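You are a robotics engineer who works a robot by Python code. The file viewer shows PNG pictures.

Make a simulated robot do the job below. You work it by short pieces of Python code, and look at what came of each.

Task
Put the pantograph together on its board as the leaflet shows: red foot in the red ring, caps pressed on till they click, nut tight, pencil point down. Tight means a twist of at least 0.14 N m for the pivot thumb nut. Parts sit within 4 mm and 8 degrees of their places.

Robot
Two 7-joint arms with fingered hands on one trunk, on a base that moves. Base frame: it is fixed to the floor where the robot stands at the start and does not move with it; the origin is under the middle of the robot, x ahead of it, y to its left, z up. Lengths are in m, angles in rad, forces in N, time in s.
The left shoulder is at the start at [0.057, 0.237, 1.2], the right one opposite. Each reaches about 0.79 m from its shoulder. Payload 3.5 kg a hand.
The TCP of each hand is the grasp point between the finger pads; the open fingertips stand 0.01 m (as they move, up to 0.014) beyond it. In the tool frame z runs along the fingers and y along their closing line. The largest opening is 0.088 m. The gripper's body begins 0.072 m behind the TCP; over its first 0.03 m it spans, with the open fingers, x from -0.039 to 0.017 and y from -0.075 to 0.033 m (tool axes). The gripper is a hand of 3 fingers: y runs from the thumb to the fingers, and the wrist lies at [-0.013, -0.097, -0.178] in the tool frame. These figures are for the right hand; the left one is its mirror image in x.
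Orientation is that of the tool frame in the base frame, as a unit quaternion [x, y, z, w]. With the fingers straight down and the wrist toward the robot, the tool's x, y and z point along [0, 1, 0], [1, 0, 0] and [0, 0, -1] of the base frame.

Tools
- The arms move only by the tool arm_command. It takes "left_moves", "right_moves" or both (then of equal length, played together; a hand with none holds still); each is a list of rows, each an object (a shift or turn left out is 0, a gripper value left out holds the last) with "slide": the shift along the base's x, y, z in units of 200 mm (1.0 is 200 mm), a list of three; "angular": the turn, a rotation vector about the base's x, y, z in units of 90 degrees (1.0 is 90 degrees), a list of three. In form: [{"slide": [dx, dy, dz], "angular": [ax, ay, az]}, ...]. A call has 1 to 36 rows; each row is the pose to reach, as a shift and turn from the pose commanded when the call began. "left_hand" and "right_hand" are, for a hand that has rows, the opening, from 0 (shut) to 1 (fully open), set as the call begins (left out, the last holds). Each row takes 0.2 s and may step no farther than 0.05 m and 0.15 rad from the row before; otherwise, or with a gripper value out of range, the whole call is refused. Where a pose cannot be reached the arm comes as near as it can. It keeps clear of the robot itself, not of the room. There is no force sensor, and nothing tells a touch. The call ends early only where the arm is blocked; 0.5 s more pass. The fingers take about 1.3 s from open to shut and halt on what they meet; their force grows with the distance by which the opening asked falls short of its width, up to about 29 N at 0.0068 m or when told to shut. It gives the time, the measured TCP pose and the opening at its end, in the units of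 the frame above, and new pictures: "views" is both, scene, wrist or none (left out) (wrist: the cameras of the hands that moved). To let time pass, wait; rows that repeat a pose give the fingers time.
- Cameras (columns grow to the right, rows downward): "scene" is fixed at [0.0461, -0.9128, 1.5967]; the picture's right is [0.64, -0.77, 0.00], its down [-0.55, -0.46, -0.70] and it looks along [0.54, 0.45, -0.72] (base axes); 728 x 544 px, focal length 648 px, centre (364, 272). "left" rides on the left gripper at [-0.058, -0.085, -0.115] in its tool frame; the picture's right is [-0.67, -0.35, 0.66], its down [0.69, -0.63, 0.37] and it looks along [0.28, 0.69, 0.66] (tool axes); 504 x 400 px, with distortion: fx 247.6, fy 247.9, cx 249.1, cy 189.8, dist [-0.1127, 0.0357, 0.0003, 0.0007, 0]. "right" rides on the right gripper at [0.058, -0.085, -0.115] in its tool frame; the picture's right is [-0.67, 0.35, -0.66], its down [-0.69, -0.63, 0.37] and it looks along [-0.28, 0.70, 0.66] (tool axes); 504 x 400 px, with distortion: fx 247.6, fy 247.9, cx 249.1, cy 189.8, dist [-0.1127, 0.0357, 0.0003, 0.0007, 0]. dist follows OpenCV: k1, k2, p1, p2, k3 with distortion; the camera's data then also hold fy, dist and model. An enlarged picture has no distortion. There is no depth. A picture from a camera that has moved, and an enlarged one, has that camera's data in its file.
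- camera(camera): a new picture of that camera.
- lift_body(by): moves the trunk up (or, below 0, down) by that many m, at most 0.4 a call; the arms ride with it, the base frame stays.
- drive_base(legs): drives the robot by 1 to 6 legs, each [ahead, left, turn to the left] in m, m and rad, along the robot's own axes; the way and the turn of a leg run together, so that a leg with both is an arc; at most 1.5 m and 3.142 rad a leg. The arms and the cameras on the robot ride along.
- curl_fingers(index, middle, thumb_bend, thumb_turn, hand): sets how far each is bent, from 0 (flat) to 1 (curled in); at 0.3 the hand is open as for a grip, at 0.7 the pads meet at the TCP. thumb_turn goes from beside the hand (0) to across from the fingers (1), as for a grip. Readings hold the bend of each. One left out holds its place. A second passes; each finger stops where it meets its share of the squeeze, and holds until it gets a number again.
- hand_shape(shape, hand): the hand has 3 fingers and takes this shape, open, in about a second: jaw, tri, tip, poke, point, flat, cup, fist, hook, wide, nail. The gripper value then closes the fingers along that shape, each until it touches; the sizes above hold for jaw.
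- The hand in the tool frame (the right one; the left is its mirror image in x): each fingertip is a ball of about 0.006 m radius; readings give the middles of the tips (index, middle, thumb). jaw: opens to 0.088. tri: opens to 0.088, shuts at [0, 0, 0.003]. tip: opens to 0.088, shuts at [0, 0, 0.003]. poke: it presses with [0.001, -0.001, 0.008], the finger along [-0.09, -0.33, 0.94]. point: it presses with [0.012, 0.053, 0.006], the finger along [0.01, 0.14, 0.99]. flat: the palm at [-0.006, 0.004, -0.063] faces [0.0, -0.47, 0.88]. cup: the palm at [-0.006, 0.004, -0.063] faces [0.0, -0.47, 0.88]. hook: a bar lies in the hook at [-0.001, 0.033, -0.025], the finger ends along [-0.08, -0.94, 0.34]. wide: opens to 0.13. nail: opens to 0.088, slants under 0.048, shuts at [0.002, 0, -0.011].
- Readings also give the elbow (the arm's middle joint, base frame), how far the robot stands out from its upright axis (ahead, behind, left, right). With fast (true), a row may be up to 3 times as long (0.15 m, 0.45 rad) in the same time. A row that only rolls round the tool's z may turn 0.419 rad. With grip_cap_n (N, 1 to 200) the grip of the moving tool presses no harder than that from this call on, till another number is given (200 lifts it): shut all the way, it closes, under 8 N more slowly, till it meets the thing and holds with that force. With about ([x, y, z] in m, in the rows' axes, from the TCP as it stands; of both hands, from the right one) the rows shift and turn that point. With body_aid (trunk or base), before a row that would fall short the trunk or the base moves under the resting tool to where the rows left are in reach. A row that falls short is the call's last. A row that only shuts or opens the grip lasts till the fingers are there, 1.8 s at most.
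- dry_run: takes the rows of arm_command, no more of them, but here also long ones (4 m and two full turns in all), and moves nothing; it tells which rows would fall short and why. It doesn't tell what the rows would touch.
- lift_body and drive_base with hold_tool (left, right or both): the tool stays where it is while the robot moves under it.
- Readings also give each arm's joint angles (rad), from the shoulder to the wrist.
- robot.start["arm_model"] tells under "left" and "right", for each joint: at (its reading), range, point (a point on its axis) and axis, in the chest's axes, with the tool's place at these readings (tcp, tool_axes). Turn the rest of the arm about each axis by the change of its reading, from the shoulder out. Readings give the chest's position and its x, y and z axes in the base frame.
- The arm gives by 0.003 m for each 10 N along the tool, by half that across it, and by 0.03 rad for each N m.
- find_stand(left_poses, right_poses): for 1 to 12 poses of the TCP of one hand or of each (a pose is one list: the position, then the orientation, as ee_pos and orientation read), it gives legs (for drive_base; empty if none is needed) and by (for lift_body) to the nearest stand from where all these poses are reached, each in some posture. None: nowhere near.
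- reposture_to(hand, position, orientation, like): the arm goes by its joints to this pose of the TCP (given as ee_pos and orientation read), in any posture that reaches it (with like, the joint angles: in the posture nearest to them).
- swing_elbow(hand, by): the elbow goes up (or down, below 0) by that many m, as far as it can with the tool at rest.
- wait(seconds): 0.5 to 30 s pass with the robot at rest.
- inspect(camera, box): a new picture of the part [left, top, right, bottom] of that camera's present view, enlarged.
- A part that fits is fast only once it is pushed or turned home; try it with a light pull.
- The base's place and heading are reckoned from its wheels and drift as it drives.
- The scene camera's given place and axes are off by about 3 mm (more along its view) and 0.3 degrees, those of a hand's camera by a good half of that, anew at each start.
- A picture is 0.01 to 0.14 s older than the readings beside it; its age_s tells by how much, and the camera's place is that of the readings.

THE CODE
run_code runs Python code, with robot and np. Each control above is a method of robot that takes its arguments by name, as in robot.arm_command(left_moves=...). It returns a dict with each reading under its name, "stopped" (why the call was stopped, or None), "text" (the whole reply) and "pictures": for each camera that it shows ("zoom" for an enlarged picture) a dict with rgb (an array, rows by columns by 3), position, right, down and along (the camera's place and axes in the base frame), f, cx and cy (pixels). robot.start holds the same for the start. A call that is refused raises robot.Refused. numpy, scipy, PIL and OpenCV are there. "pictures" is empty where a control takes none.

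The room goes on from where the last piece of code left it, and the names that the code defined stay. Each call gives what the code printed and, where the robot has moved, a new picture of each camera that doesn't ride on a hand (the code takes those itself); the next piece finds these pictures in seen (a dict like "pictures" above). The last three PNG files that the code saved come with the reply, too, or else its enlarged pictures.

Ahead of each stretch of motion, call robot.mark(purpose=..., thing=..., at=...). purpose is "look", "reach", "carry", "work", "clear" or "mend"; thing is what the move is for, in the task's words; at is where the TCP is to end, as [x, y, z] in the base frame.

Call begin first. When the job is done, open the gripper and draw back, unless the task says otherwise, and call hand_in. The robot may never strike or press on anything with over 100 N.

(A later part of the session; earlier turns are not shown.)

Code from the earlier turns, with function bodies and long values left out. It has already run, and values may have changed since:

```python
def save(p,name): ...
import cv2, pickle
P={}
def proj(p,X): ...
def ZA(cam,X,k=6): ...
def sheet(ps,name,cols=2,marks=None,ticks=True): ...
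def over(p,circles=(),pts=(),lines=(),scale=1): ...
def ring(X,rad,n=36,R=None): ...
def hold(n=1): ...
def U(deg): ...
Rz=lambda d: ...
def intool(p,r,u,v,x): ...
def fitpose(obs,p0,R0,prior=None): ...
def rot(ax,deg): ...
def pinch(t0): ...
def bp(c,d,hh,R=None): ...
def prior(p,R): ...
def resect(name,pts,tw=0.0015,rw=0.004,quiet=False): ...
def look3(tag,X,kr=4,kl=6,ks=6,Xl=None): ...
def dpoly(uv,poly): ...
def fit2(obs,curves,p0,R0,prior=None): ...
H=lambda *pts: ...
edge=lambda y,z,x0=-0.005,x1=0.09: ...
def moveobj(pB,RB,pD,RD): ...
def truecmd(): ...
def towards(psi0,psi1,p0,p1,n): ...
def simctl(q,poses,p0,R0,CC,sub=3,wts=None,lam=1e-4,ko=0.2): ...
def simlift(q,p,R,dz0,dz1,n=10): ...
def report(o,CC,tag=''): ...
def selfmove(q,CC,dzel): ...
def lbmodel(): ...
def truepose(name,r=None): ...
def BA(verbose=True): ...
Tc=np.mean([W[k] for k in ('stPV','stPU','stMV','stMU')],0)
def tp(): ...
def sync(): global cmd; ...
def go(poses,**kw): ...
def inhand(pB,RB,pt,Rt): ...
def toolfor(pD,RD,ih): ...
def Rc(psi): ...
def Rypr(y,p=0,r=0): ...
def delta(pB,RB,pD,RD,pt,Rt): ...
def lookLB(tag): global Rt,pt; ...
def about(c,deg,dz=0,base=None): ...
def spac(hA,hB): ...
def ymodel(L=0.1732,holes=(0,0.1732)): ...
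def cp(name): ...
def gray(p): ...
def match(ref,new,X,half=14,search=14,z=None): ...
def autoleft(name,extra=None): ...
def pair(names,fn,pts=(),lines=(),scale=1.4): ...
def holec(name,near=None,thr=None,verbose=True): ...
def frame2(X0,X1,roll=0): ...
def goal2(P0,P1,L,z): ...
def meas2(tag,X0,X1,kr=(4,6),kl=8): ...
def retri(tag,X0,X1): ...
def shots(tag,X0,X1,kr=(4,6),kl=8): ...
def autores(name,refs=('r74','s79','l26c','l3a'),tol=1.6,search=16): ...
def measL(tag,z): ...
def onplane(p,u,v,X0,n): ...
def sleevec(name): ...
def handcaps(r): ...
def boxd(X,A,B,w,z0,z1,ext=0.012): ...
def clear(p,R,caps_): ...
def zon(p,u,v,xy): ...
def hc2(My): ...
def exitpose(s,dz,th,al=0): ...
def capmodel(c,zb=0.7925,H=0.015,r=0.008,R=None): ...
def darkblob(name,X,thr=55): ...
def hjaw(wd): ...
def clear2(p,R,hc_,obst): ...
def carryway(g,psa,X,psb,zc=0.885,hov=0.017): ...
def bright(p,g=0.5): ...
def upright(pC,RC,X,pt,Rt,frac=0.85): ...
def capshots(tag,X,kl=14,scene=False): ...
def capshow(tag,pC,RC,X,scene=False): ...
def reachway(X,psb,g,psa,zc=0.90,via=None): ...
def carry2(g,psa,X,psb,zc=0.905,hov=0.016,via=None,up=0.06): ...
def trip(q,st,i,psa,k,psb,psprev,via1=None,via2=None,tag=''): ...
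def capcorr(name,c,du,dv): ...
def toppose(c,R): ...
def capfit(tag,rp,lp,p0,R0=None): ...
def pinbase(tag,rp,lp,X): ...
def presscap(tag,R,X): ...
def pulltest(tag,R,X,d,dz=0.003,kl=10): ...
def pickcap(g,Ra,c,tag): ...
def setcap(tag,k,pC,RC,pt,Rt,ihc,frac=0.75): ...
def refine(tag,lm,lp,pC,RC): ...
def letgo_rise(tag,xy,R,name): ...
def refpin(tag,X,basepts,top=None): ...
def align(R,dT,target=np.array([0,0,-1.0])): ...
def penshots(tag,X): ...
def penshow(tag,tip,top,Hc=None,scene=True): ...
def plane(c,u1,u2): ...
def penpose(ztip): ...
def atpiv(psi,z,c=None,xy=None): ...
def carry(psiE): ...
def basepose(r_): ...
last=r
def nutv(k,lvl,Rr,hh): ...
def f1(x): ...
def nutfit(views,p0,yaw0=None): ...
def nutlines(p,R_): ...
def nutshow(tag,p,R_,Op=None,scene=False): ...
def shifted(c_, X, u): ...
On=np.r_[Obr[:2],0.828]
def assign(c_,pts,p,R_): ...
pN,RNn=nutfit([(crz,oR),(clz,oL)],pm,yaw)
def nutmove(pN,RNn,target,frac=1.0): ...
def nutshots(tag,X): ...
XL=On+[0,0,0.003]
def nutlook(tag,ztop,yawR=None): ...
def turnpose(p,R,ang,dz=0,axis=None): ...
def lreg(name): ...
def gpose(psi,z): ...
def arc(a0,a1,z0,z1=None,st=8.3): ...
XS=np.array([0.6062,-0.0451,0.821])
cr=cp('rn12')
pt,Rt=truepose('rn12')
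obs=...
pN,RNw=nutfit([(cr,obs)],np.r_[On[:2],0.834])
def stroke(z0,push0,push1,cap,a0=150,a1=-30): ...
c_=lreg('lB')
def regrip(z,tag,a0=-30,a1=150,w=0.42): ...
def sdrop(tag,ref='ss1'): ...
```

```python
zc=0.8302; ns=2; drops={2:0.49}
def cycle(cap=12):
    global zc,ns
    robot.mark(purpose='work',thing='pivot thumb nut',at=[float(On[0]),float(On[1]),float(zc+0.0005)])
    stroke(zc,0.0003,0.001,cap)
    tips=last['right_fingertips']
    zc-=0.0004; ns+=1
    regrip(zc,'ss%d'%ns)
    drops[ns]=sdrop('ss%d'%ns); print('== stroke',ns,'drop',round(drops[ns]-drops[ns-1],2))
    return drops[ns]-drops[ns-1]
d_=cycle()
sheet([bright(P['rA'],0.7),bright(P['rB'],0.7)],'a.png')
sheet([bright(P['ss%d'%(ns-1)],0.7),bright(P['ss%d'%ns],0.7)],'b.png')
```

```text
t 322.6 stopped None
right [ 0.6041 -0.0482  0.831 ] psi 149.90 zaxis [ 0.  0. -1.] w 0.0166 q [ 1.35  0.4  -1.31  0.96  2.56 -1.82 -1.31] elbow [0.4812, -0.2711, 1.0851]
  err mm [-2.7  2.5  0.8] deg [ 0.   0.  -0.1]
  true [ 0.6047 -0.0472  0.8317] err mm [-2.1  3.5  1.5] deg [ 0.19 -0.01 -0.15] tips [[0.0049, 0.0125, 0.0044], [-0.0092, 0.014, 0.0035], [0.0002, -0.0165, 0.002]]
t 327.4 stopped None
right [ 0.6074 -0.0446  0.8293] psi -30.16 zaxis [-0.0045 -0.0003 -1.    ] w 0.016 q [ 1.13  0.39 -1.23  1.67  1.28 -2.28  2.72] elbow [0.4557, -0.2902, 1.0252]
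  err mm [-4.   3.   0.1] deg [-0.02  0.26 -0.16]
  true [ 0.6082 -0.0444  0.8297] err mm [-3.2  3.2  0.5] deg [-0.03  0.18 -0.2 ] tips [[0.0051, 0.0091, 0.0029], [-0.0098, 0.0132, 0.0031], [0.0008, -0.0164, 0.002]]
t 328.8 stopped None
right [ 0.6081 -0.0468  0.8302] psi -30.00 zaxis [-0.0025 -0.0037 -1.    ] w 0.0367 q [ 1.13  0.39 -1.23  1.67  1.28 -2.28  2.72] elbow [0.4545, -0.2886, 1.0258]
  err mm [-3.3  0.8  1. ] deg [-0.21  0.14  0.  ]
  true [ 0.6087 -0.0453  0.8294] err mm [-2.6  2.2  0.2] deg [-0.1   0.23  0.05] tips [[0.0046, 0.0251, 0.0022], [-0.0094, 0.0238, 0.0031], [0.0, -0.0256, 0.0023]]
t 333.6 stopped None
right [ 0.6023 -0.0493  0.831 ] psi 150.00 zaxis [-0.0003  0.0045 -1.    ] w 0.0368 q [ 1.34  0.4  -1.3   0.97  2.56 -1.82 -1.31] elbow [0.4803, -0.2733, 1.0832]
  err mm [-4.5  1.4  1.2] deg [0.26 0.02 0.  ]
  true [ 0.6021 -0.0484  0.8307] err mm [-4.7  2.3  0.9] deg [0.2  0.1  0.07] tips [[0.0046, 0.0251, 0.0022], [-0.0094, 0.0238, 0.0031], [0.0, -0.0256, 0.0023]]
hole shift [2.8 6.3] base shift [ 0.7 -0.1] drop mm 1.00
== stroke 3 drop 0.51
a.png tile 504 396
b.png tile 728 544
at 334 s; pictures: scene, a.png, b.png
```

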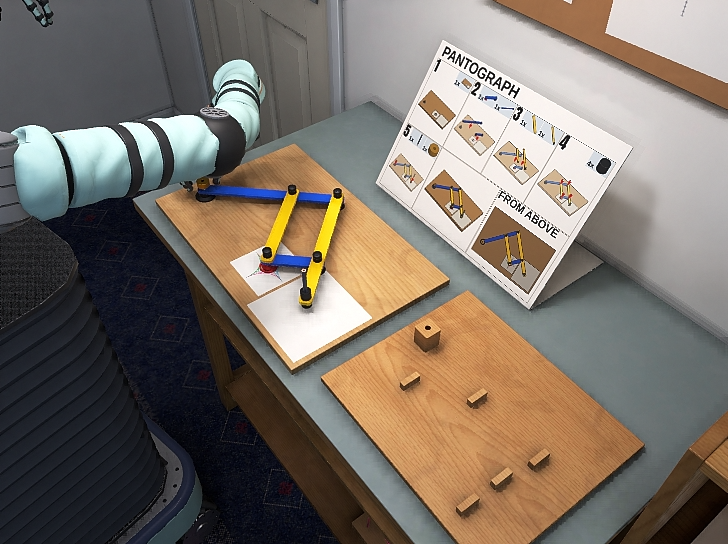

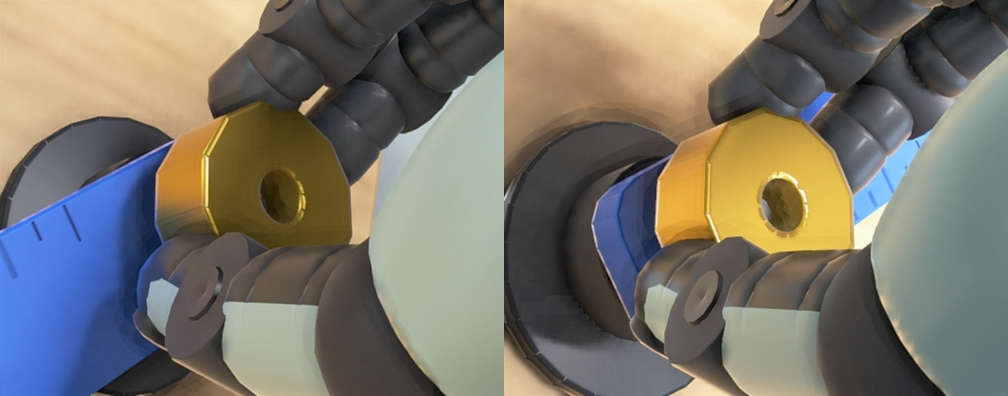

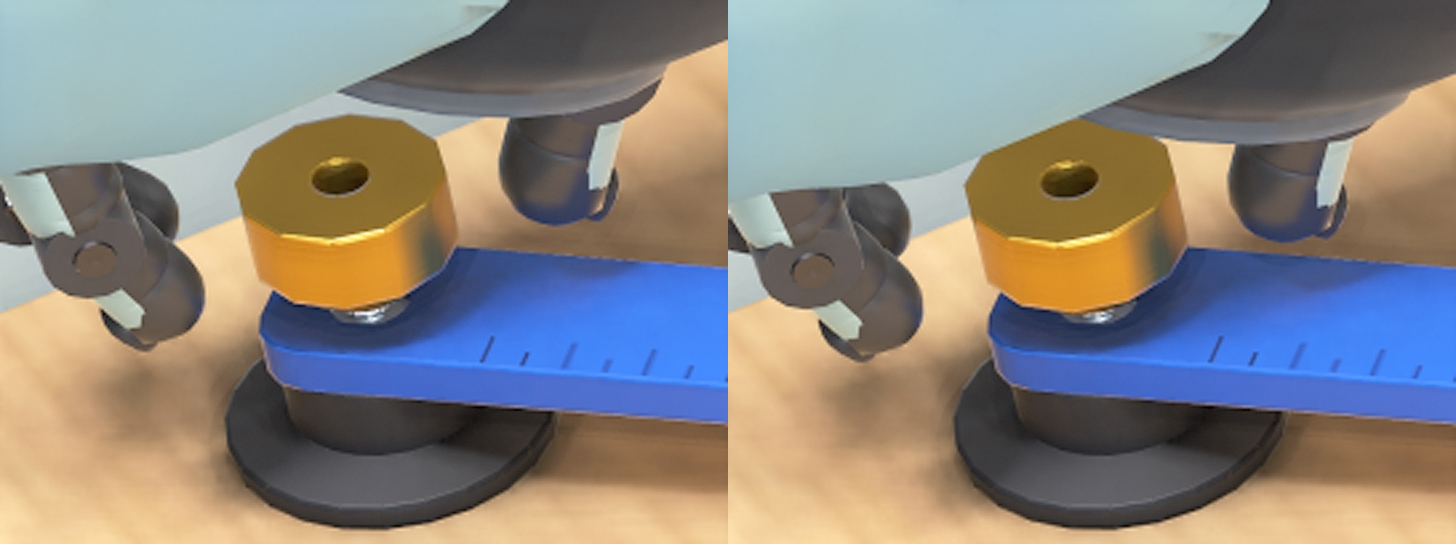

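```python
def tm(A,B,box):
    x0,y0,x1,y1=box
    m=cv2.matchTemplate(B,A[y0:y1,x0:x1],cv2.TM_CCOEFF_NORMED); _,mx,_,(u,v)=cv2.minMaxLoc(m)
    du=0.5*(m[v,u-1]-m[v,u+1])/(m[v,u-1]-2*m[v,u]+m[v,u+1]) if 0<u<m.shape[1]-1 else 0
    dv=0.5*(m[v-1,u]-m[v+1,u])/(m[v-1,u]-2*m[v,u]+m[v+1,u]) if 0<v<m.shape[0]-1 else 0
    return np.array([u+du-x0,v+dv-y0]),mx
def ldrop(tag,ref='ln12'):
    A=cv2.cvtColor(P[ref]['rgb'],cv2.COLOR_RGB2GRAY).astype(np.float32); B=cv2.cvtColor(P[tag]['rgb'],cv2.COLOR_RGB2GRAY).astype(np.float32)
    a,ma=tm(A,B,(203,160,265,217)); b,mb=tm(A,B,(222,335,290,378)); b2,mb2=tm(A,B,(440,265,482,350))
    k=(np.ravel(proj(cp(ref),XL-[0,0,0.001]))-np.ravel(proj(cp(ref),XL)))
    d_=a-b; print('left: hole',a.round(1),round(ma,2),'base',b.round(1),round(mb,2),b2.round(1),round(mb2,2),'drop mm %.2f'%(d_@k/(k@k)))
    return d_@k/(k@k)
P['ls3']=ZA('left',XL,18); ld={3:ldrop('ls3')}
for i in range(2):
    d_=cycle()
    P['ls%d'%ns]=ZA('left',XL,18); ld[ns]=ldrop('ls%d'%ns)
    if not 0.42<d_<0.6: break
sheet([bright(P['rA'],0.7),bright(P['rB'],0.7)],'a.png')
sheet([bright(P['ss%d'%(ns-1)],0.7),bright(P['ss%d'%ns],0.7)],'b.png')
```

```text
left: hole [2.7 0.8] 0.99 base [-0.4 -3. ] 0.98 [-0.4 -5.4] 0.98 drop mm 0.90
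t 334.9 stopped None
right [ 0.6021 -0.0491  0.8309] psi 149.90 zaxis [ 0.  0. -1.] w 0.0183 q [ 1.34  0.4  -1.3   0.96  2.56 -1.82 -1.31] elbow [0.4803, -0.2733, 1.0832]
  err mm [-4.7  1.6  1.1] deg [ 0.   0.  -0.1]
  true [ 0.6024 -0.0487  0.8311] err mm [-4.4  2.   1.3] deg [ 0.05 -0.01 -0.09] tips [[0.0051, 0.0124, 0.0037], [-0.0099, 0.015, 0.0031], [-0.0002, -0.0162, 0.0019]]
t 339.9 stopped None
right [ 0.608  -0.0442  0.8308] psi -30.51 zaxis [ 0.001  -0.0017 -1.    ] w 0.0165 q [ 1.19  0.4  -1.3   1.67  1.32 -2.22  2.76] elbow [0.4658, -0.289, 1.0415]
  err mm [-3.4  3.4  2. ] deg [-0.1  -0.06 -0.51]
  true [ 0.6071 -0.042   0.8306] err mm [-4.2  5.6  1.8] deg [-0.1  -0.15 -0.4 ] tips [[0.005, 0.0102, 0.0021], [-0.0082, 0.0124, 0.0023], [0.0, -0.0168, 0.0016]]
t 341.1 stopped None
right [ 0.6081 -0.0457  0.8302] psi -30.25 zaxis [-0.0025 -0.0037 -1.    ] w 0.0367 q [ 1.2   0.4  -1.31  1.67  1.32 -2.22  2.76] elbow [0.4658, -0.289, 1.0415]
  err mm [-3.3  1.9  1.4] deg [-0.21  0.14 -0.25]
  true [ 0.6087 -0.0435  0.8308] err mm [-2.7  4.   2. ] deg [-0.31 -0.   -0.31] tips [[0.0055, 0.0244, 0.0029], [-0.0086, 0.0239, 0.0038], [-0.0003, -0.0265, 0.0021]]
t 346.0 stopped None
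right [ 0.603  -0.0493  0.8312] psi 149.75 zaxis [ 0.0005  0.0072 -1.    ] w 0.0376 q [ 1.35  0.4  -1.32  0.96  2.57 -1.8  -1.32] elbow [0.4822, -0.2753, 1.0853]
  err mm [-3.8  1.4  1.8] deg [ 0.41 -0.03 -0.25]
  true [ 0.6047 -0.0479  0.8312] err mm [-2.1  2.8  1.8] deg [ 0.39 -0.05 -0.28] tips [[0.0055, 0.0244, 0.0029], [-0.0093, 0.0248, 0.0032], [0.0002, -0.0249, 0.002]]
hole shift [3.3 9.9] base shift [ 1.1 -0.2] drop mm 1.53
== stroke 4 drop 0.53
left: hole [3.2 6.9] 0.99 base [-1.6 -0.2] 0.99 [-1.5 -0.9] 0.99 drop mm 1.57
t 347.5 stopped None
right [ 0.6035 -0.0492  0.8296] psi 149.75 zaxis [-0.0003  0.0045 -1.    ] w 0.0177 q [ 1.35  0.4  -1.32  0.96  2.57 -1.8  -1.32] elbow [0.4839, -0.2739, 1.0835]
  err mm [-3.3  1.5  0.2] deg [ 0.26  0.02 -0.25]
  true [ 0.6049 -0.0485  0.8308] err mm [-1.9  2.2  1.4] deg [ 0.34 -0.05 -0.38] tips [[0.0046, 0.0132, 0.0035], [-0.0088, 0.0154, 0.0034], [0.0002, -0.0146, 0.0025]]
t 352.4 stopped None
right [ 0.6074 -0.0436  0.8307] psi -30.10 zaxis [ 0.0015  0.0055 -1.    ] w 0.0165 q [ 1.14  0.39 -1.24  1.68  1.28 -2.26  2.73] elbow [0.4568, -0.287, 1.0247]
  err mm [-4.   4.   2.3] deg [ 0.31 -0.08 -0.1 ]
  true [ 0.6078 -0.0429  0.8312] err mm [-3.6  4.6  2.8] deg [ 0.2  -0.04 -0.06] tips [[0.0048, 0.011, 0.0024], [-0.0096, 0.0133, 0.003], [0.0005, -0.0166, 0.0028]]
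t 353.8 stopped None
right [ 0.608  -0.0452  0.8302] psi -30.00 zaxis [-0.0017 -0.001  -1.    ] w 0.0366 q [ 1.14  0.39 -1.24  1.67  1.28 -2.26  2.72] elbow [0.4568, -0.287, 1.0247]
  err mm [-3.4  2.4  1.8] deg [-0.06  0.1   0.  ]
  true [ 0.6086 -0.0465  0.8307] err mm [-2.7  1.   2.3] deg [-0.1   0.18  0.07] tips [[0.0046, 0.0246, 0.0034], [-0.0087, 0.0238, 0.0031], [-0.0005, -0.0261, 0.0025]]
t 358.6 stopped None
right [ 0.6027 -0.0498  0.8299] psi 149.85 zaxis [ 0.0005  0.0072 -1.    ] w 0.0366 q [ 1.35  0.4  -1.33  0.96  2.58 -1.8  -1.34] elbow [0.4825, -0.2728, 1.0877]
  err mm [-4.1  0.9  0.9] deg [ 0.41 -0.03 -0.16]
  true [ 0.6042 -0.0476  0.8304] err mm [-2.6  3.1  1.4] deg [ 0.35  0.11 -0.11] tips [[0.0046, 0.0246, 0.0034], [-0.0087, 0.0238, 0.0031], [-0.0005, -0.0261, 0.0025]]
hole shift [ 4.4 12.9] base shift [ 1.3 -0.4] drop mm 2.02
== stroke 5 drop 0.5
left: hole [4.5 5.4] 0.99 base [-2.7 -3.9] 0.98 [-2.2 -4.3] 0.99 drop mm 2.17
a.png tile 504 396
b.png tile 728 544
at 359 s; pictures: scene, a.png, b.png
```

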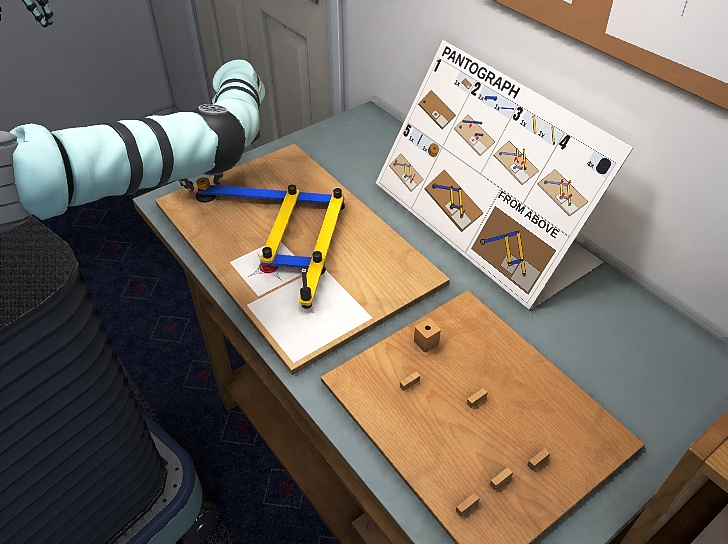

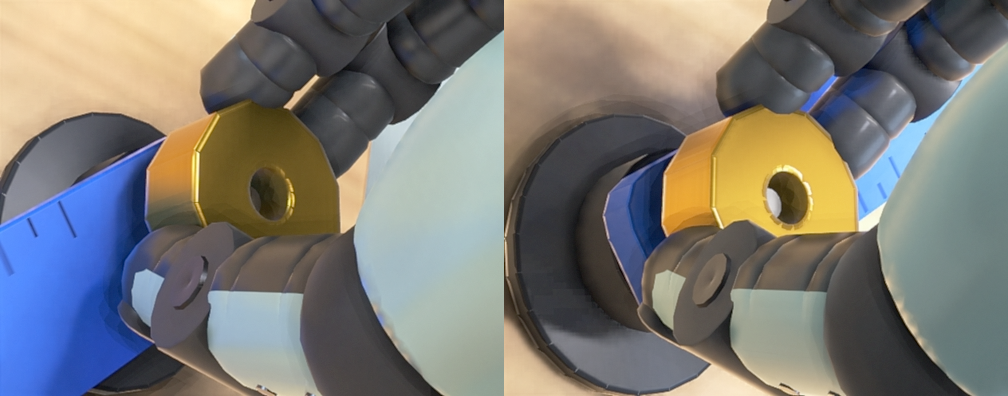

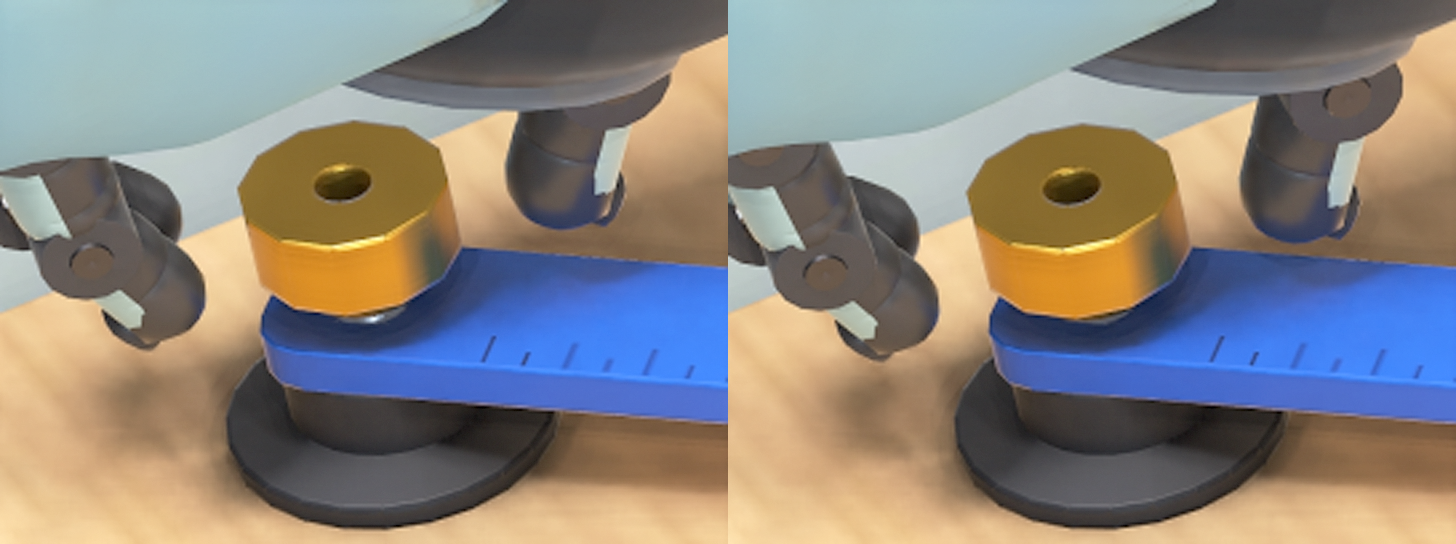

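```python
for i in range(2):
    zc-=0.0002
    d_=cycle()
    P['ls%d'%ns]=ZA('left',XL,18); ld[ns]=ldrop('ls%d'%ns)
    if not 0.42<d_<0.6: break
sheet([bright(P['rA'],0.7),bright(P['rB'],0.7)],'a.png')
sheet([bright(P['ss%d'%(ns-1)],0.7),bright(P['ss%d'%ns],0.7)],'b.png')
```

```text
t 359.9 stopped None
right [ 0.6029 -0.0503  0.8296] psi 149.75 zaxis [-0.0013  0.0062 -1.    ] w 0.0184 q [ 1.35  0.4  -1.33  0.96  2.58 -1.8  -1.33] elbow [0.4842, -0.2711, 1.084]
  err mm [-3.9  0.4  0.6] deg [ 0.36  0.07 -0.25]
  true [ 0.6049 -0.048   0.8296] err mm [-1.9  2.7  0.6] deg [ 0.31  0.03 -0.34] tips [[0.0046, 0.0134, 0.0029], [-0.0092, 0.0157, 0.0021], [0.0002, -0.0155, 0.0024]]
t 364.7 stopped None
right [ 0.6077 -0.0435  0.8304] psi -30.16 zaxis [-0.0027  0.0007 -1.    ] w 0.0161 q [ 1.19  0.4  -1.31  1.67  1.31 -2.2   2.75] elbow [0.464, -0.2885, 1.041]
  err mm [-3.7  4.1  2.6] deg [ 0.04  0.16 -0.16]
  true [ 0.6083 -0.0432  0.8293] err mm [-3.1  4.3  1.5] deg [ 0.05  0.02 -0.05] tips [[0.005, 0.011, 0.0032], [-0.0088, 0.0134, 0.0025], [0.0007, -0.016, 0.0021]]
t 366.1 stopped None
right [ 0.6083 -0.0459  0.8288] psi -30.00 zaxis [-0.0042 -0.0047 -1.    ] w 0.0368 q [ 1.2   0.41 -1.31  1.67  1.31 -2.21  2.75] elbow [0.4632, -0.2916, 1.0408]
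  err mm [-3.1  1.7  1. ] deg [-0.27  0.24  0.  ]
  true [ 0.6085 -0.0449  0.829 ] err mm [-2.9  2.7  1.2] deg [-0.28  0.27 -0.04] tips [[0.0051, 0.0241, 0.0026], [-0.0099, 0.0247, 0.0031], [-0.0004, -0.026, 0.0015]]
t 371.0 stopped None
right [ 0.6025 -0.0486  0.8277] psi 149.85 zaxis [-0.0015  0.0107 -0.9999] w 0.0369 q [ 1.35  0.4  -1.34  0.96  2.59 -1.8  -1.34] elbow [0.4829, -0.2715, 1.0852]
  err mm [-4.3  2.1 -0.7] deg [ 0.61  0.09 -0.16]
  true [ 0.6053 -0.0475  0.8285] err mm [-1.5  3.2  0.1] deg [0.6  0.07 0.05] tips [[0.0051, 0.0241, 0.0026], [-0.0099, 0.0247, 0.0031], [-0.0004, -0.026, 0.0015]]
hole shift [ 5.8 16. ] base shift [ 1.8 -0.5] drop mm 2.51
== stroke 6 drop 0.49
left: hole [7.  9.4] 0.99 base [-1.2 -1.1] 0.98 [-1.4 -2.4] 0.99 drop mm 2.46
t 372.3 stopped None
right [ 0.604  -0.0482  0.8301] psi 149.85 zaxis [-0.0023  0.0079 -1.    ] w 0.0188 q [ 1.36  0.4  -1.34  0.95  2.59 -1.8  -1.34] elbow [0.4833, -0.274, 1.0874]
  err mm [-2.8  2.5  1.7] deg [ 0.45  0.13 -0.16]
  true [ 0.6039 -0.0466  0.8301] err mm [-2.9  4.1  1.7] deg [ 0.48  0.07 -0.13] tips [[0.005, 0.0137, 0.0027], [-0.0097, 0.0152, 0.003], [-0.0003, -0.0164, 0.0014]]
t 377.2 stopped None
right [ 0.6083 -0.0444  0.8288] psi -30.25 zaxis [-0.0007 -0.0027 -1.    ] w 0.0179 q [ 1.13  0.38 -1.23  1.67  1.27 -2.28  2.73] elbow [0.4553, -0.2855, 1.0225]
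  err mm [-3.1  3.2  1.6] deg [-0.16  0.04 -0.25]
  true [ 0.6086 -0.0435  0.8294] err mm [-2.7  4.   2.2] deg [ 0.   -0.01 -0.23] tips [[0.0049, 0.0114, 0.0033], [-0.0089, 0.0141, 0.0031], [0.0005, -0.0165, 0.0017]]
t 378.9 stopped None
right [ 0.6077 -0.0451  0.8289] psi -30.15 zaxis [ 0.002  -0.0035 -1.    ] w 0.0361 q [ 1.13  0.39 -1.24  1.67  1.27 -2.27  2.72] elbow [0.4543, -0.2898, 1.026]
  err mm [-3.7  2.5  1.7] deg [-0.2  -0.11 -0.16]
  true [ 0.6071 -0.045   0.8282] err mm [-4.2  2.6  1. ] deg [-0.18 -0.07 -0.07] tips [[0.0057, 0.024, 0.0039], [-0.0086, 0.0238, 0.0029], [-0.0002, -0.026, 0.0032]]
t 383.8 stopped None
right [ 0.6028 -0.0486  0.8278] psi 149.75 zaxis [-0.0003  0.0045 -1.    ] w 0.0359 q [ 1.36  0.4  -1.34  0.96  2.58 -1.8  -1.34] elbow [0.483, -0.2758, 1.0855]
  err mm [-4.   2.1 -0. ] deg [ 0.26  0.02 -0.25]
  true [ 0.6051 -0.0486  0.828 ] err mm [-1.7  2.1  0.2] deg [ 0.14 -0.   -0.17] tips [[0.0057, 0.024, 0.0039], [-0.0086, 0.0238, 0.0029], [-0.0002, -0.026, 0.0032]]
hole shift [ 6.9 19.1] base shift [ 2.1 -0.5] drop mm 2.98
== stroke 7 drop 0.47
left: hole [ 8.1 13.7] 0.99 base [-2.   0.3] 0.99 [-1.6 -0.5] 0.99 drop mm 3.11
a.png tile 504 396
b.png tile 728 544
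at 384 s; pictures: scene, a.png, b.png
```

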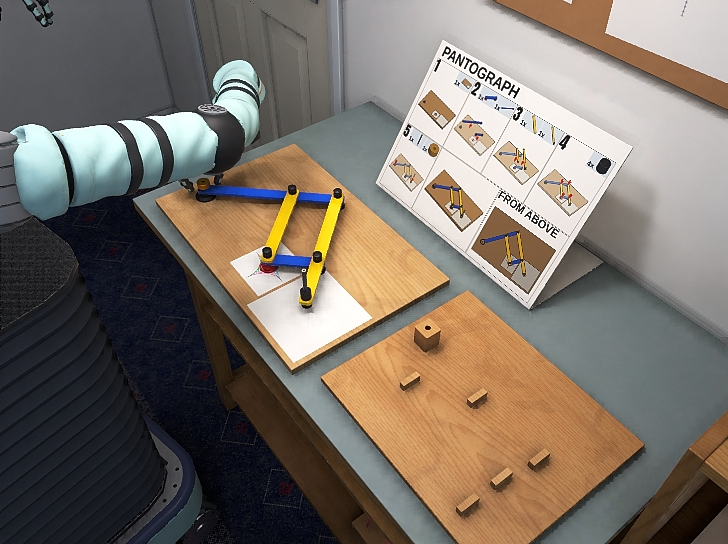

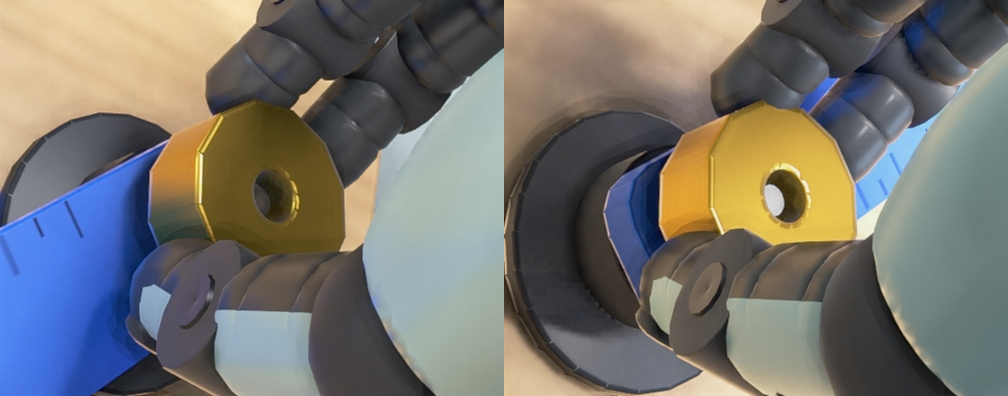

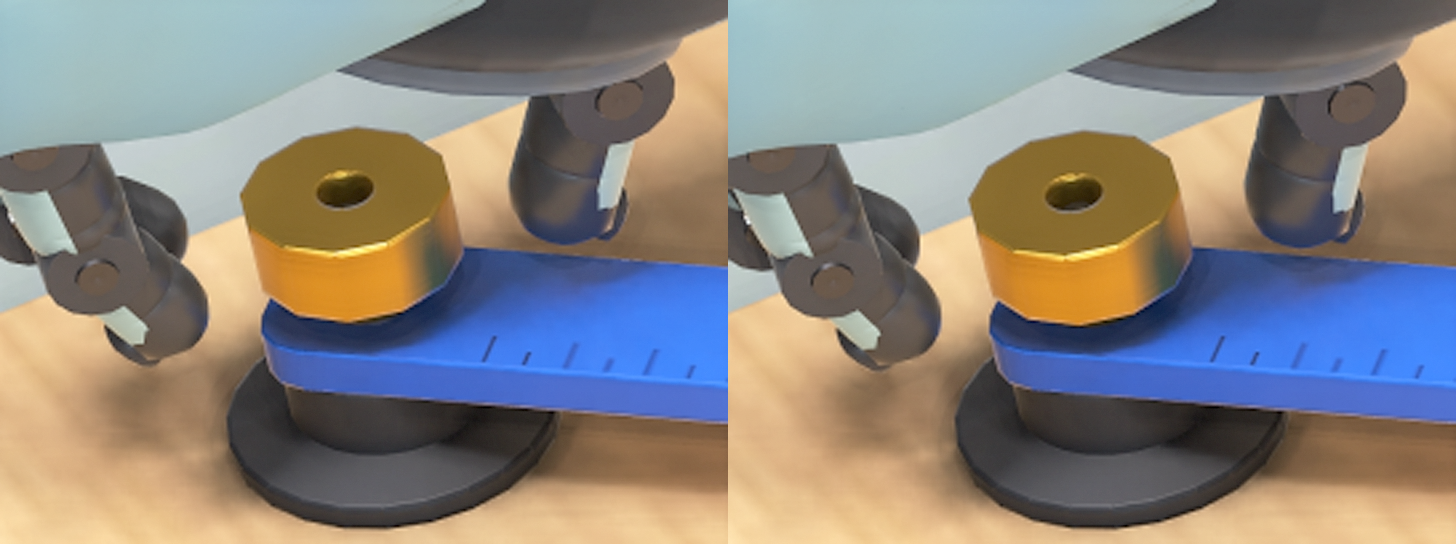

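```python
from scipy.ndimage import map_coordinates, gaussian_filter
from scipy.optimize import minimize
def phase(name,draw=None):
    c_=cp(name); pt,Rt=truepose(name)
    I=gaussian_filter(np.sqrt(P[name]['rgb'].astype(float)),(0.8,0.8,0))
    gy,gx=np.gradient(I,axis=0),np.gradient(I,axis=1)
    J=np.stack([(gx*gx).sum(2),(gx*gy).sum(2),(gy*gy).sum(2)]); tr=J[0]+J[2]; J=J/(tr+0.03)
    def model(yaw,cz):
        pts=[];nr=[]
        for k in range(12):
            a0=np.radians(yaw+30*k); a1=a0+np.radians(30)
            for lvl in (0,1):
                A=np.array([-0.0025+0.0123*np.cos(a0),-0.001+0.0123*np.sin(a0),cz+0.0102*lvl]); B=np.array([-0.0025+0.0123*np.cos(a1),-0.001+0.0123*np.sin(a1),cz+0.0102*lvl])
                ua,ub=np.ravel(proj(c_,pt+Rt@A)),np.ravel(proj(c_,pt+Rt@B)); n=np.array([ub[1]-ua[1],ua[0]-ub[0]]); n/=np.linalg.norm(n)
                for t in np.linspace(0.08,0.92,8):
                    ang=(np.degrees(a0)+30*t+180)%360-180
                    if (lvl==0 and (ang>-25 or ang<-175)) or (lvl==1 and -25<ang<35):
                        pts.append(ua+t*(ub-ua)); nr.append(n)
        return np.array(pts),np.array(nr)
    def score(pts,nr,du,dv):
        U=(pts[:,0][None]+np.ravel(du)[:,None]); V=(pts[:,1][None]+np.ravel(dv)[:,None])
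        v=[map_coordinates(J[i],[V,U],order=1) for i in range(3)]
        return (v[0]*nr[:,0]**2+2*v[1]*nr[:,0]*nr[:,1]+v[2]*nr[:,1]**2).mean(1)
    du,dv=np.meshgrid(np.arange(-22,23,1.),np.arange(-22,23,1.)); best=(-1,)
    for yaw in np.arange(0,30,2.5):
        for cz in (-0.005,-0.002,0.001):
            pts,nr=model(yaw,cz); s_=score(pts,nr,du,dv); i=np.argmax(s_)
            if s_[i]>best[0]: best=(s_[i],yaw,cz*1000,du.flat[i],dv.flat[i])
    res=minimize(lambda x:-score(*model(x[0],x[1]/1000),x[2],x[3])[0],best[1:],method='Nelder-Mead',options=dict(initial_simplex=np.array(best[1:])+np.vstack([np.zeros(4),np.diag([1.5,1,0.7,0.7])]),xatol=0.05,fatol=1e-4))
    x=res.x
    if draw:
        pts,_=model(x[0],x[1]/1000); im=bright(P[name],0.7)['rgb'].copy()
        for u,v in pts+x[2:]: cv2.circle(im,(int(round(u)),int(round(v))),0,(0,255,0),-1)
        P[draw]=dict(P[name],rgb=im)
    return x[0]%30,-res.fun
for nm in ('rA','rB','rss7','rn9'): print(nm,phase(nm,'d'+nm))
sheet([P['d'+k] for k in ('rA','rB','rss7','rn9')],'a.png')
```

```text
rA (np.float64(17.33018378750488), np.float64(0.9310092397477696))
rB (np.float64(14.876379486929757), np.float64(0.9064320124339191))
rss7 (np.float64(17.117789439752976), np.float64(0.9666172955426207))
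rn9 (np.float64(25.40017367836743), np.float64(0.8761406688310135))
a.png tile 504 396
at 384 s; pictures: a.png
```

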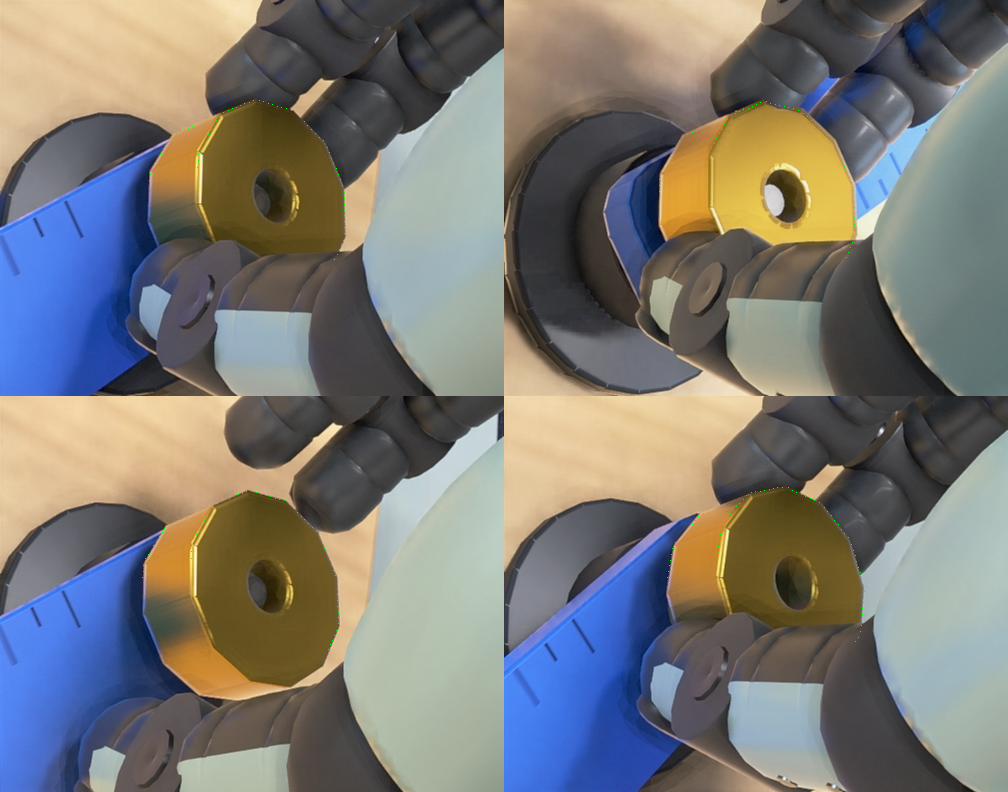

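```python
def wrap30(a): return (a+15)%30-15
def stroke2(cap=12,a0=150,segs=(105,60,15,-30),push=0.0007,close=True):
    robot.mark(purpose='work',thing='pivot thumb nut',at=[float(On[0]),float(On[1]),float(zc+0.0005)])
    if close: go(hold(1),hand=0.0,cap=cap)
    P['g0']=ZA('right',On+[0,0,0.0],5.0); ph0=phase('g0')[0]; print('phase',round(ph0,1))
    a=a0; names=['g0']
    for i,a1 in enumerate(segs):
        go(arc(a,a1,zc-push,st=7.6)); a=a1
        nm='g%d'%(i+1); P[nm]=ZA('right',On+[0,0,0.0],5.0); names.append(nm)
        ph,sc_=phase(nm); lag=wrap30(ph0-ph); ph0=ph
        print('== at',a,'phase %.1f score %.2f lag %.1f'%(ph,sc_,lag))
        if abs(lag)>5: break
    sheet([bright(P[n],0.7) for n in names[-4:]],'a.png')
    return a,abs(lag)>5
a,tight=stroke2()
if not tight:
    zc-=0.0003; ns+=1
    regrip(zc,'ss%d'%ns); drops[ns]=sdrop('ss%d'%ns); print('== stroke',ns,'drop',round(drops[ns]-drops[ns-1],2))
    sheet([bright(P['ss%d'%(ns-1)],0.7),bright(P['ss%d'%ns],0.7)],'b.png')
```

```text
t 385.2 stopped None
right [ 0.6023 -0.0484  0.8274] psi 149.75 zaxis [-0.001   0.0017 -1.    ] w 0.0167 q [ 1.35  0.4  -1.34  0.96  2.58 -1.8  -1.34] elbow [0.4811, -0.2722, 1.0864]
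  err mm [-4.5  2.3 -0.4] deg [ 0.1   0.06 -0.25]
  true [ 0.6037 -0.0477  0.8276] err mm [-3.1  3.  -0.2] deg [ 0.16  0.18 -0.27] tips [[0.0051, 0.0115, 0.0042], [-0.0089, 0.0156, 0.0027], [-0.0002, -0.0163, 0.0023]]
Traceback (most recent call last):
  File "code246", line 5, in stroke2
    P['g0']=ZA('right',On+[0,0,0.0],5.0); ph0=phase('g0')[0]; print('phase',round(ph0,1))
                                              ~~~~~^^^^^^
  File "code245", line 4, in phase
    c_=cp(name); pt,Rt=truepose(name)
  File "code96", line 4, in cp
    p=P[name]; c=camof(name); return corr(p,COR[c],GRP.get(gkey(p),LDEF if c=='left' else None))
                 ~~~~~^^^^^^
  File "code31", line 2, in camof
    def camof(name): return {'s':'scene','r':'right','l':'left'}[name[0]]
                            ~~~~~~~~~~~~~~~~~~~~~~~~~~~~~~~~~~~~^^^^^^^^^
KeyError: 'g'
at 385 s; pictures: scene, 1214_zoom.png
```

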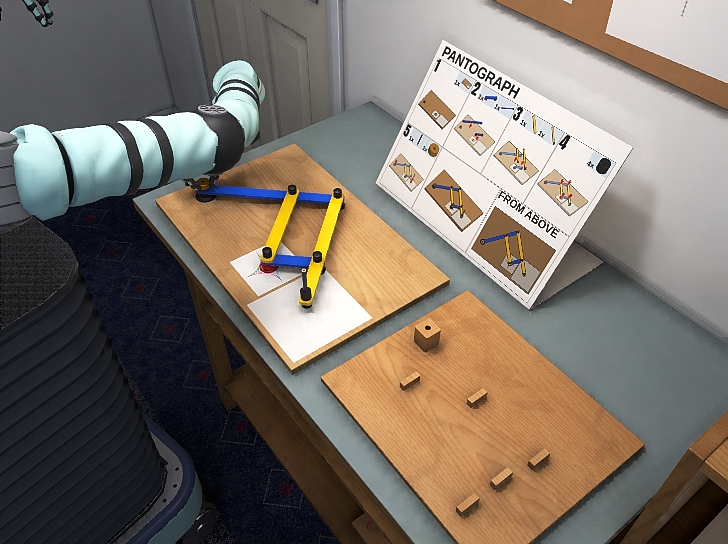

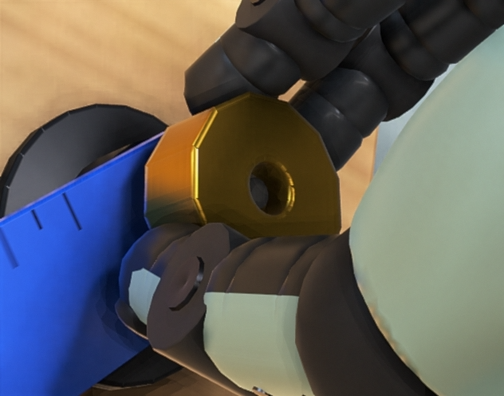

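```python
def stroke2(cap=12,a0=150,segs=(105,60,15,-30),push=0.0002,close=True):
    robot.mark(purpose='work',thing='pivot thumb nut',at=[float(On[0]),float(On[1]),float(zc+0.0005)])
    if close: go(hold(1),hand=0.0,cap=cap)
    P['rg0']=ZA('right',On+[0,0,0.0],5.0); ph0=phase('rg0')[0]; print('phase',round(ph0,1))
    a=a0; names=['rg0']
    for i,a1 in enumerate(segs):
        go(arc(a,a1,zc-push,st=7.6)); a=a1
        nm='rg%d'%(i+1); P[nm]=ZA('right',On+[0,0,0.0],5.0); names.append(nm)
        ph,sc_=phase(nm); lag=wrap30(ph0-ph); ph0=ph
        print('== at',a,'phase %.1f score %.2f lag %.1f'%(ph,sc_,lag))
        if abs(lag)>5: break
    sheet([bright(P[n],0.7) for n in names[-4:]],'a.png')
    return a,abs(lag)>5
a,tight=stroke2(close=False)
if not tight:
    zc-=0.0001; ns+=1
    regrip(zc,'ss%d'%ns); drops[ns]=sdrop('ss%d'%ns); print('== stroke',ns,'drop',round(drops[ns]-drops[ns-1],2))
    sheet([bright(P['ss%d'%(ns-1)],0.7),bright(P['ss%d'%ns],0.7)],'b.png')
```

```text
phase 14.6
t 386.8 stopped None
right [ 0.5996 -0.0471  0.8257] psi 104.93 zaxis [ 0.0017  0.0022 -1.    ] w 0.0158 q [ 1.27  0.67 -1.36  1.4   2.22 -1.07 -0.8 ] elbow [0.4695, -0.3577, 1.0889]
  err mm [-6.7  1.5 -1.9] deg [ 0.13 -0.1  -0.07]
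  true [ 0.6032 -0.0472  0.8273] err mm [-3.1  1.4 -0.3] deg [ 0.12 -0.17 -0.04] tips [[0.0051, 0.0115, 0.0042], [-0.0094, 0.0137, 0.0028], [-0.0002, -0.0163, 0.0023]]
== at 105 phase 14.8 score 0.91 lag -0.2
t 388.5 stopped None
right [ 0.6026 -0.0444  0.8275] psi 59.62 zaxis [ 0.0053 -0.0035 -1.    ] w 0.0156 q [ 1.36  0.78 -1.58  1.76  1.21 -0.66  0.63] elbow [0.4675, -0.3789, 1.1207]
  err mm [-4.9  2.4 -0.1] deg [-0.2  -0.3  -0.38]
  true [ 0.6023 -0.0435  0.8283] err mm [-5.2  3.3  0.7] deg [-0.1  -0.26 -0.24] tips [[0.0054, 0.011, 0.0038], [-0.0094, 0.0137, 0.0028], [-0.0002, -0.0163, 0.0023]]
== at 60 phase 17.2 score 0.90 lag -2.4
t 390.0 stopped None
right [ 0.6042 -0.0435  0.8285] psi 14.54 zaxis [-0.0028 -0.0004 -1.    ] w 0.0151 q [ 1.21  0.65 -1.41  1.86  0.94 -1.43  1.81] elbow [0.4567, -0.3557, 1.0717]
  err mm [-5.4  2.9  0.9] deg [-0.02  0.16 -0.46]
  true [ 0.6058 -0.0433  0.8287] err mm [-3.7  3.2  1.1] deg [ 0.    0.06 -0.38] tips [[0.0054, 0.011, 0.0038], [-0.0092, 0.0137, 0.0026], [-0.0002, -0.0163, 0.0023]]
== at 15 phase 17.6 score 0.90 lag -0.4
t 391.6 stopped None
right [ 0.6077 -0.0433  0.8279] psi -30.15 zaxis [-0.0015 -0.0055 -1.    ] w 0.015 q [ 1.2   0.4  -1.32  1.67  1.32 -2.21  2.76] elbow [0.4634, -0.2889, 1.0424]
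  err mm [-3.7  4.3  0.3] deg [-0.31  0.08 -0.16]
  true [ 0.6093 -0.0439  0.8288] err mm [-2.1  3.7  1.2] deg [-0.32  0.02 -0.24] tips [[0.0049, 0.01, 0.0036], [-0.0092, 0.0137, 0.0026], [-0.0001, -0.0177, 0.0011]]
== at -30 phase 12.3 score 0.89 lag 5.4
a.png tile 504 396
at 392 s; pictures: scene, a.png
```

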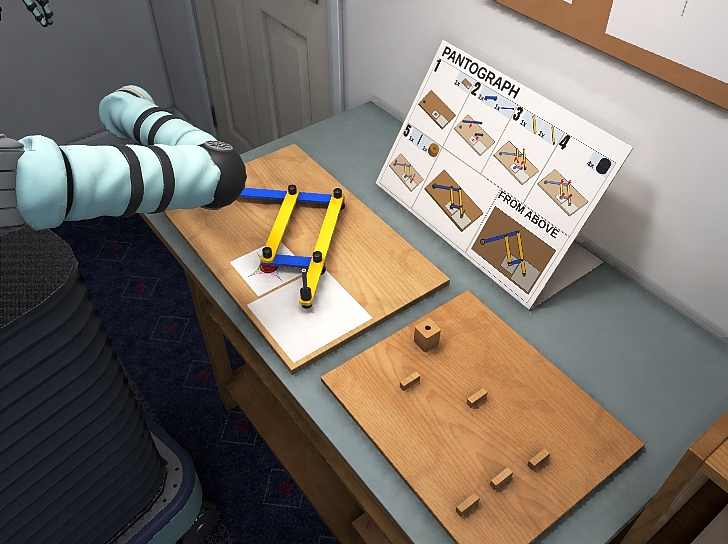

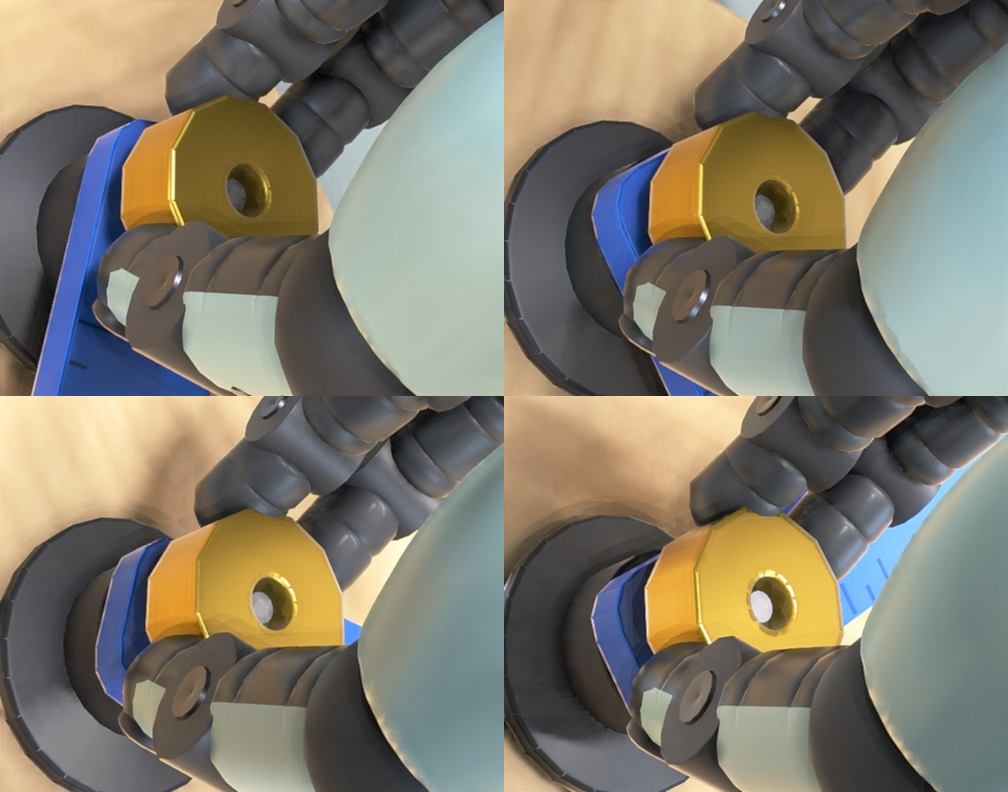

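```python
ns+=1
regrip(zc,'ss%d'%ns); drops[ns]=sdrop('ss%d'%ns); print('== stroke',ns,'drop',round(drops[ns]-drops[ns-1],2),'phase',phase('rss%d'%ns))
P['ls%d'%ns]=ZA('left',XL,18); ld[ns]=ldrop('ls%d'%ns)
sheet([bright(P['ss%d'%(ns-1)],0.7),bright(P['ss%d'%ns],0.7)],'b.png')
```

```text
t 393.0 stopped None
right [ 0.6071 -0.0453  0.8286] psi -30.15 zaxis [-0.0032 -0.0065 -1.    ] w 0.0375 q [ 1.2   0.41 -1.32  1.67  1.32 -2.21  2.76] elbow [0.4618, -0.2877, 1.0449]
  err mm [-4.3  2.3  1. ] deg [-0.37  0.18 -0.16]
  true [ 0.607  -0.0457  0.8289] err mm [-4.4  1.9  1.3] deg [-0.37  0.15 -0.18] tips [[0.0054, 0.0243, 0.0026], [-0.0085, 0.0244, 0.003], [-0.0007, -0.0264, 0.0015]]
t 397.8 stopped None
right [ 0.6037 -0.0483  0.8275] psi 149.75 zaxis [-0.0023  0.0079 -1.    ] w 0.0374 q [ 1.36  0.4  -1.34  0.95  2.59 -1.79 -1.35] elbow [0.4829, -0.2695, 1.0873]
  err mm [-3.1  2.4 -0.3] deg [ 0.45  0.13 -0.25]
  true [ 0.6048 -0.0479  0.8285] err mm [-2.   2.8  0.7] deg [ 0.44  0.16 -0.29] tips [[0.0054, 0.0243, 0.0026], [-0.0085, 0.0244, 0.003], [0.0, -0.0252, 0.0018]]
hole shift [ 8.1 22.2] base shift [ 2.8 -0.6] drop mm 3.47
== stroke 8 drop 0.48 phase (np.float64(10.285719660979009), np.float64(0.9677577164294955))
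left: hole [23.3 11.1] 0.97 base [12.1 -4.2] 0.99 [12.  -4.6] 1.0 drop mm 3.50
b.png tile 728 544
at 398 s; pictures: scene, b.png
```

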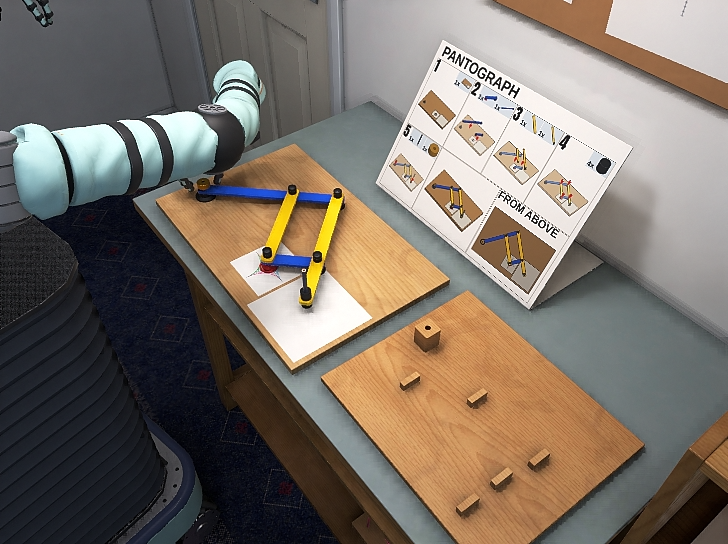

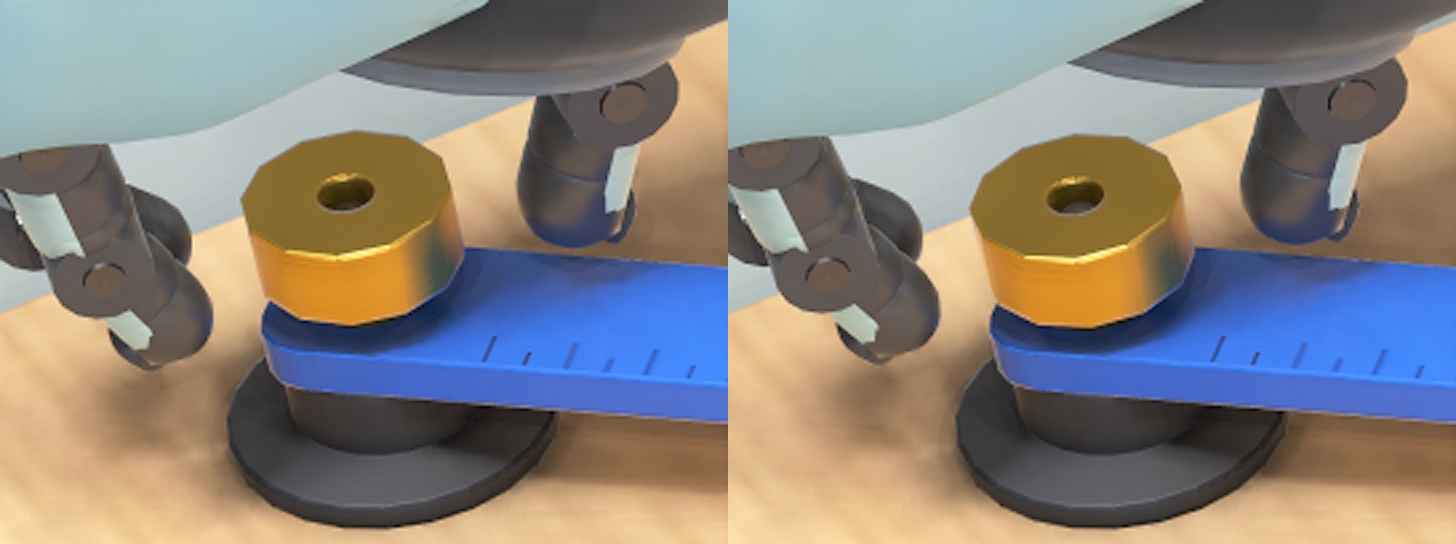

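```python
a,tight=stroke2()
print(a,tight)
```

```text
t 399.4 stopped None
right [ 0.6033 -0.0489  0.8286] psi 149.75 zaxis [-0.0013  0.0062 -1.    ] w 0.018 q [ 1.36  0.4  -1.34  0.95  2.59 -1.79 -1.34] elbow [0.4806, -0.2751, 1.0847]
  err mm [-3.5  1.8  0.8] deg [ 0.36  0.07 -0.25]
  true [ 0.6046 -0.0483  0.8277] err mm [-2.1  2.4 -0.1] deg [ 0.46  0.1  -0.32] tips [[0.0057, 0.0112, 0.0032], [-0.0087, 0.0141, 0.0021], [-0.0001, -0.0155, 0.0015]]
phase 11.2
t 401.0 stopped None
right [ 0.6013 -0.0465  0.8286] psi 104.95 zaxis [ 0.0082 -0.0009 -1.    ] w 0.0158 q [ 1.26  0.66 -1.35  1.4   2.2  -1.08 -0.79] elbow [0.4662, -0.3549, 1.0862]
  err mm [-5.   2.1  1. ] deg [-0.05 -0.47 -0.05]
  true [ 0.6012 -0.0462  0.8287] err mm [-5.2  2.5  1.1] deg [ 0.15 -0.41 -0.06] tips [[0.0067, 0.0111, 0.0027], [-0.0103, 0.014, 0.0041], [-0.0001, -0.0155, 0.0015]]
== at 105 phase 5.1 score 0.86 lag 6.1
a.png tile 504 396
105 True
at 401 s; pictures: scene, a.png
```

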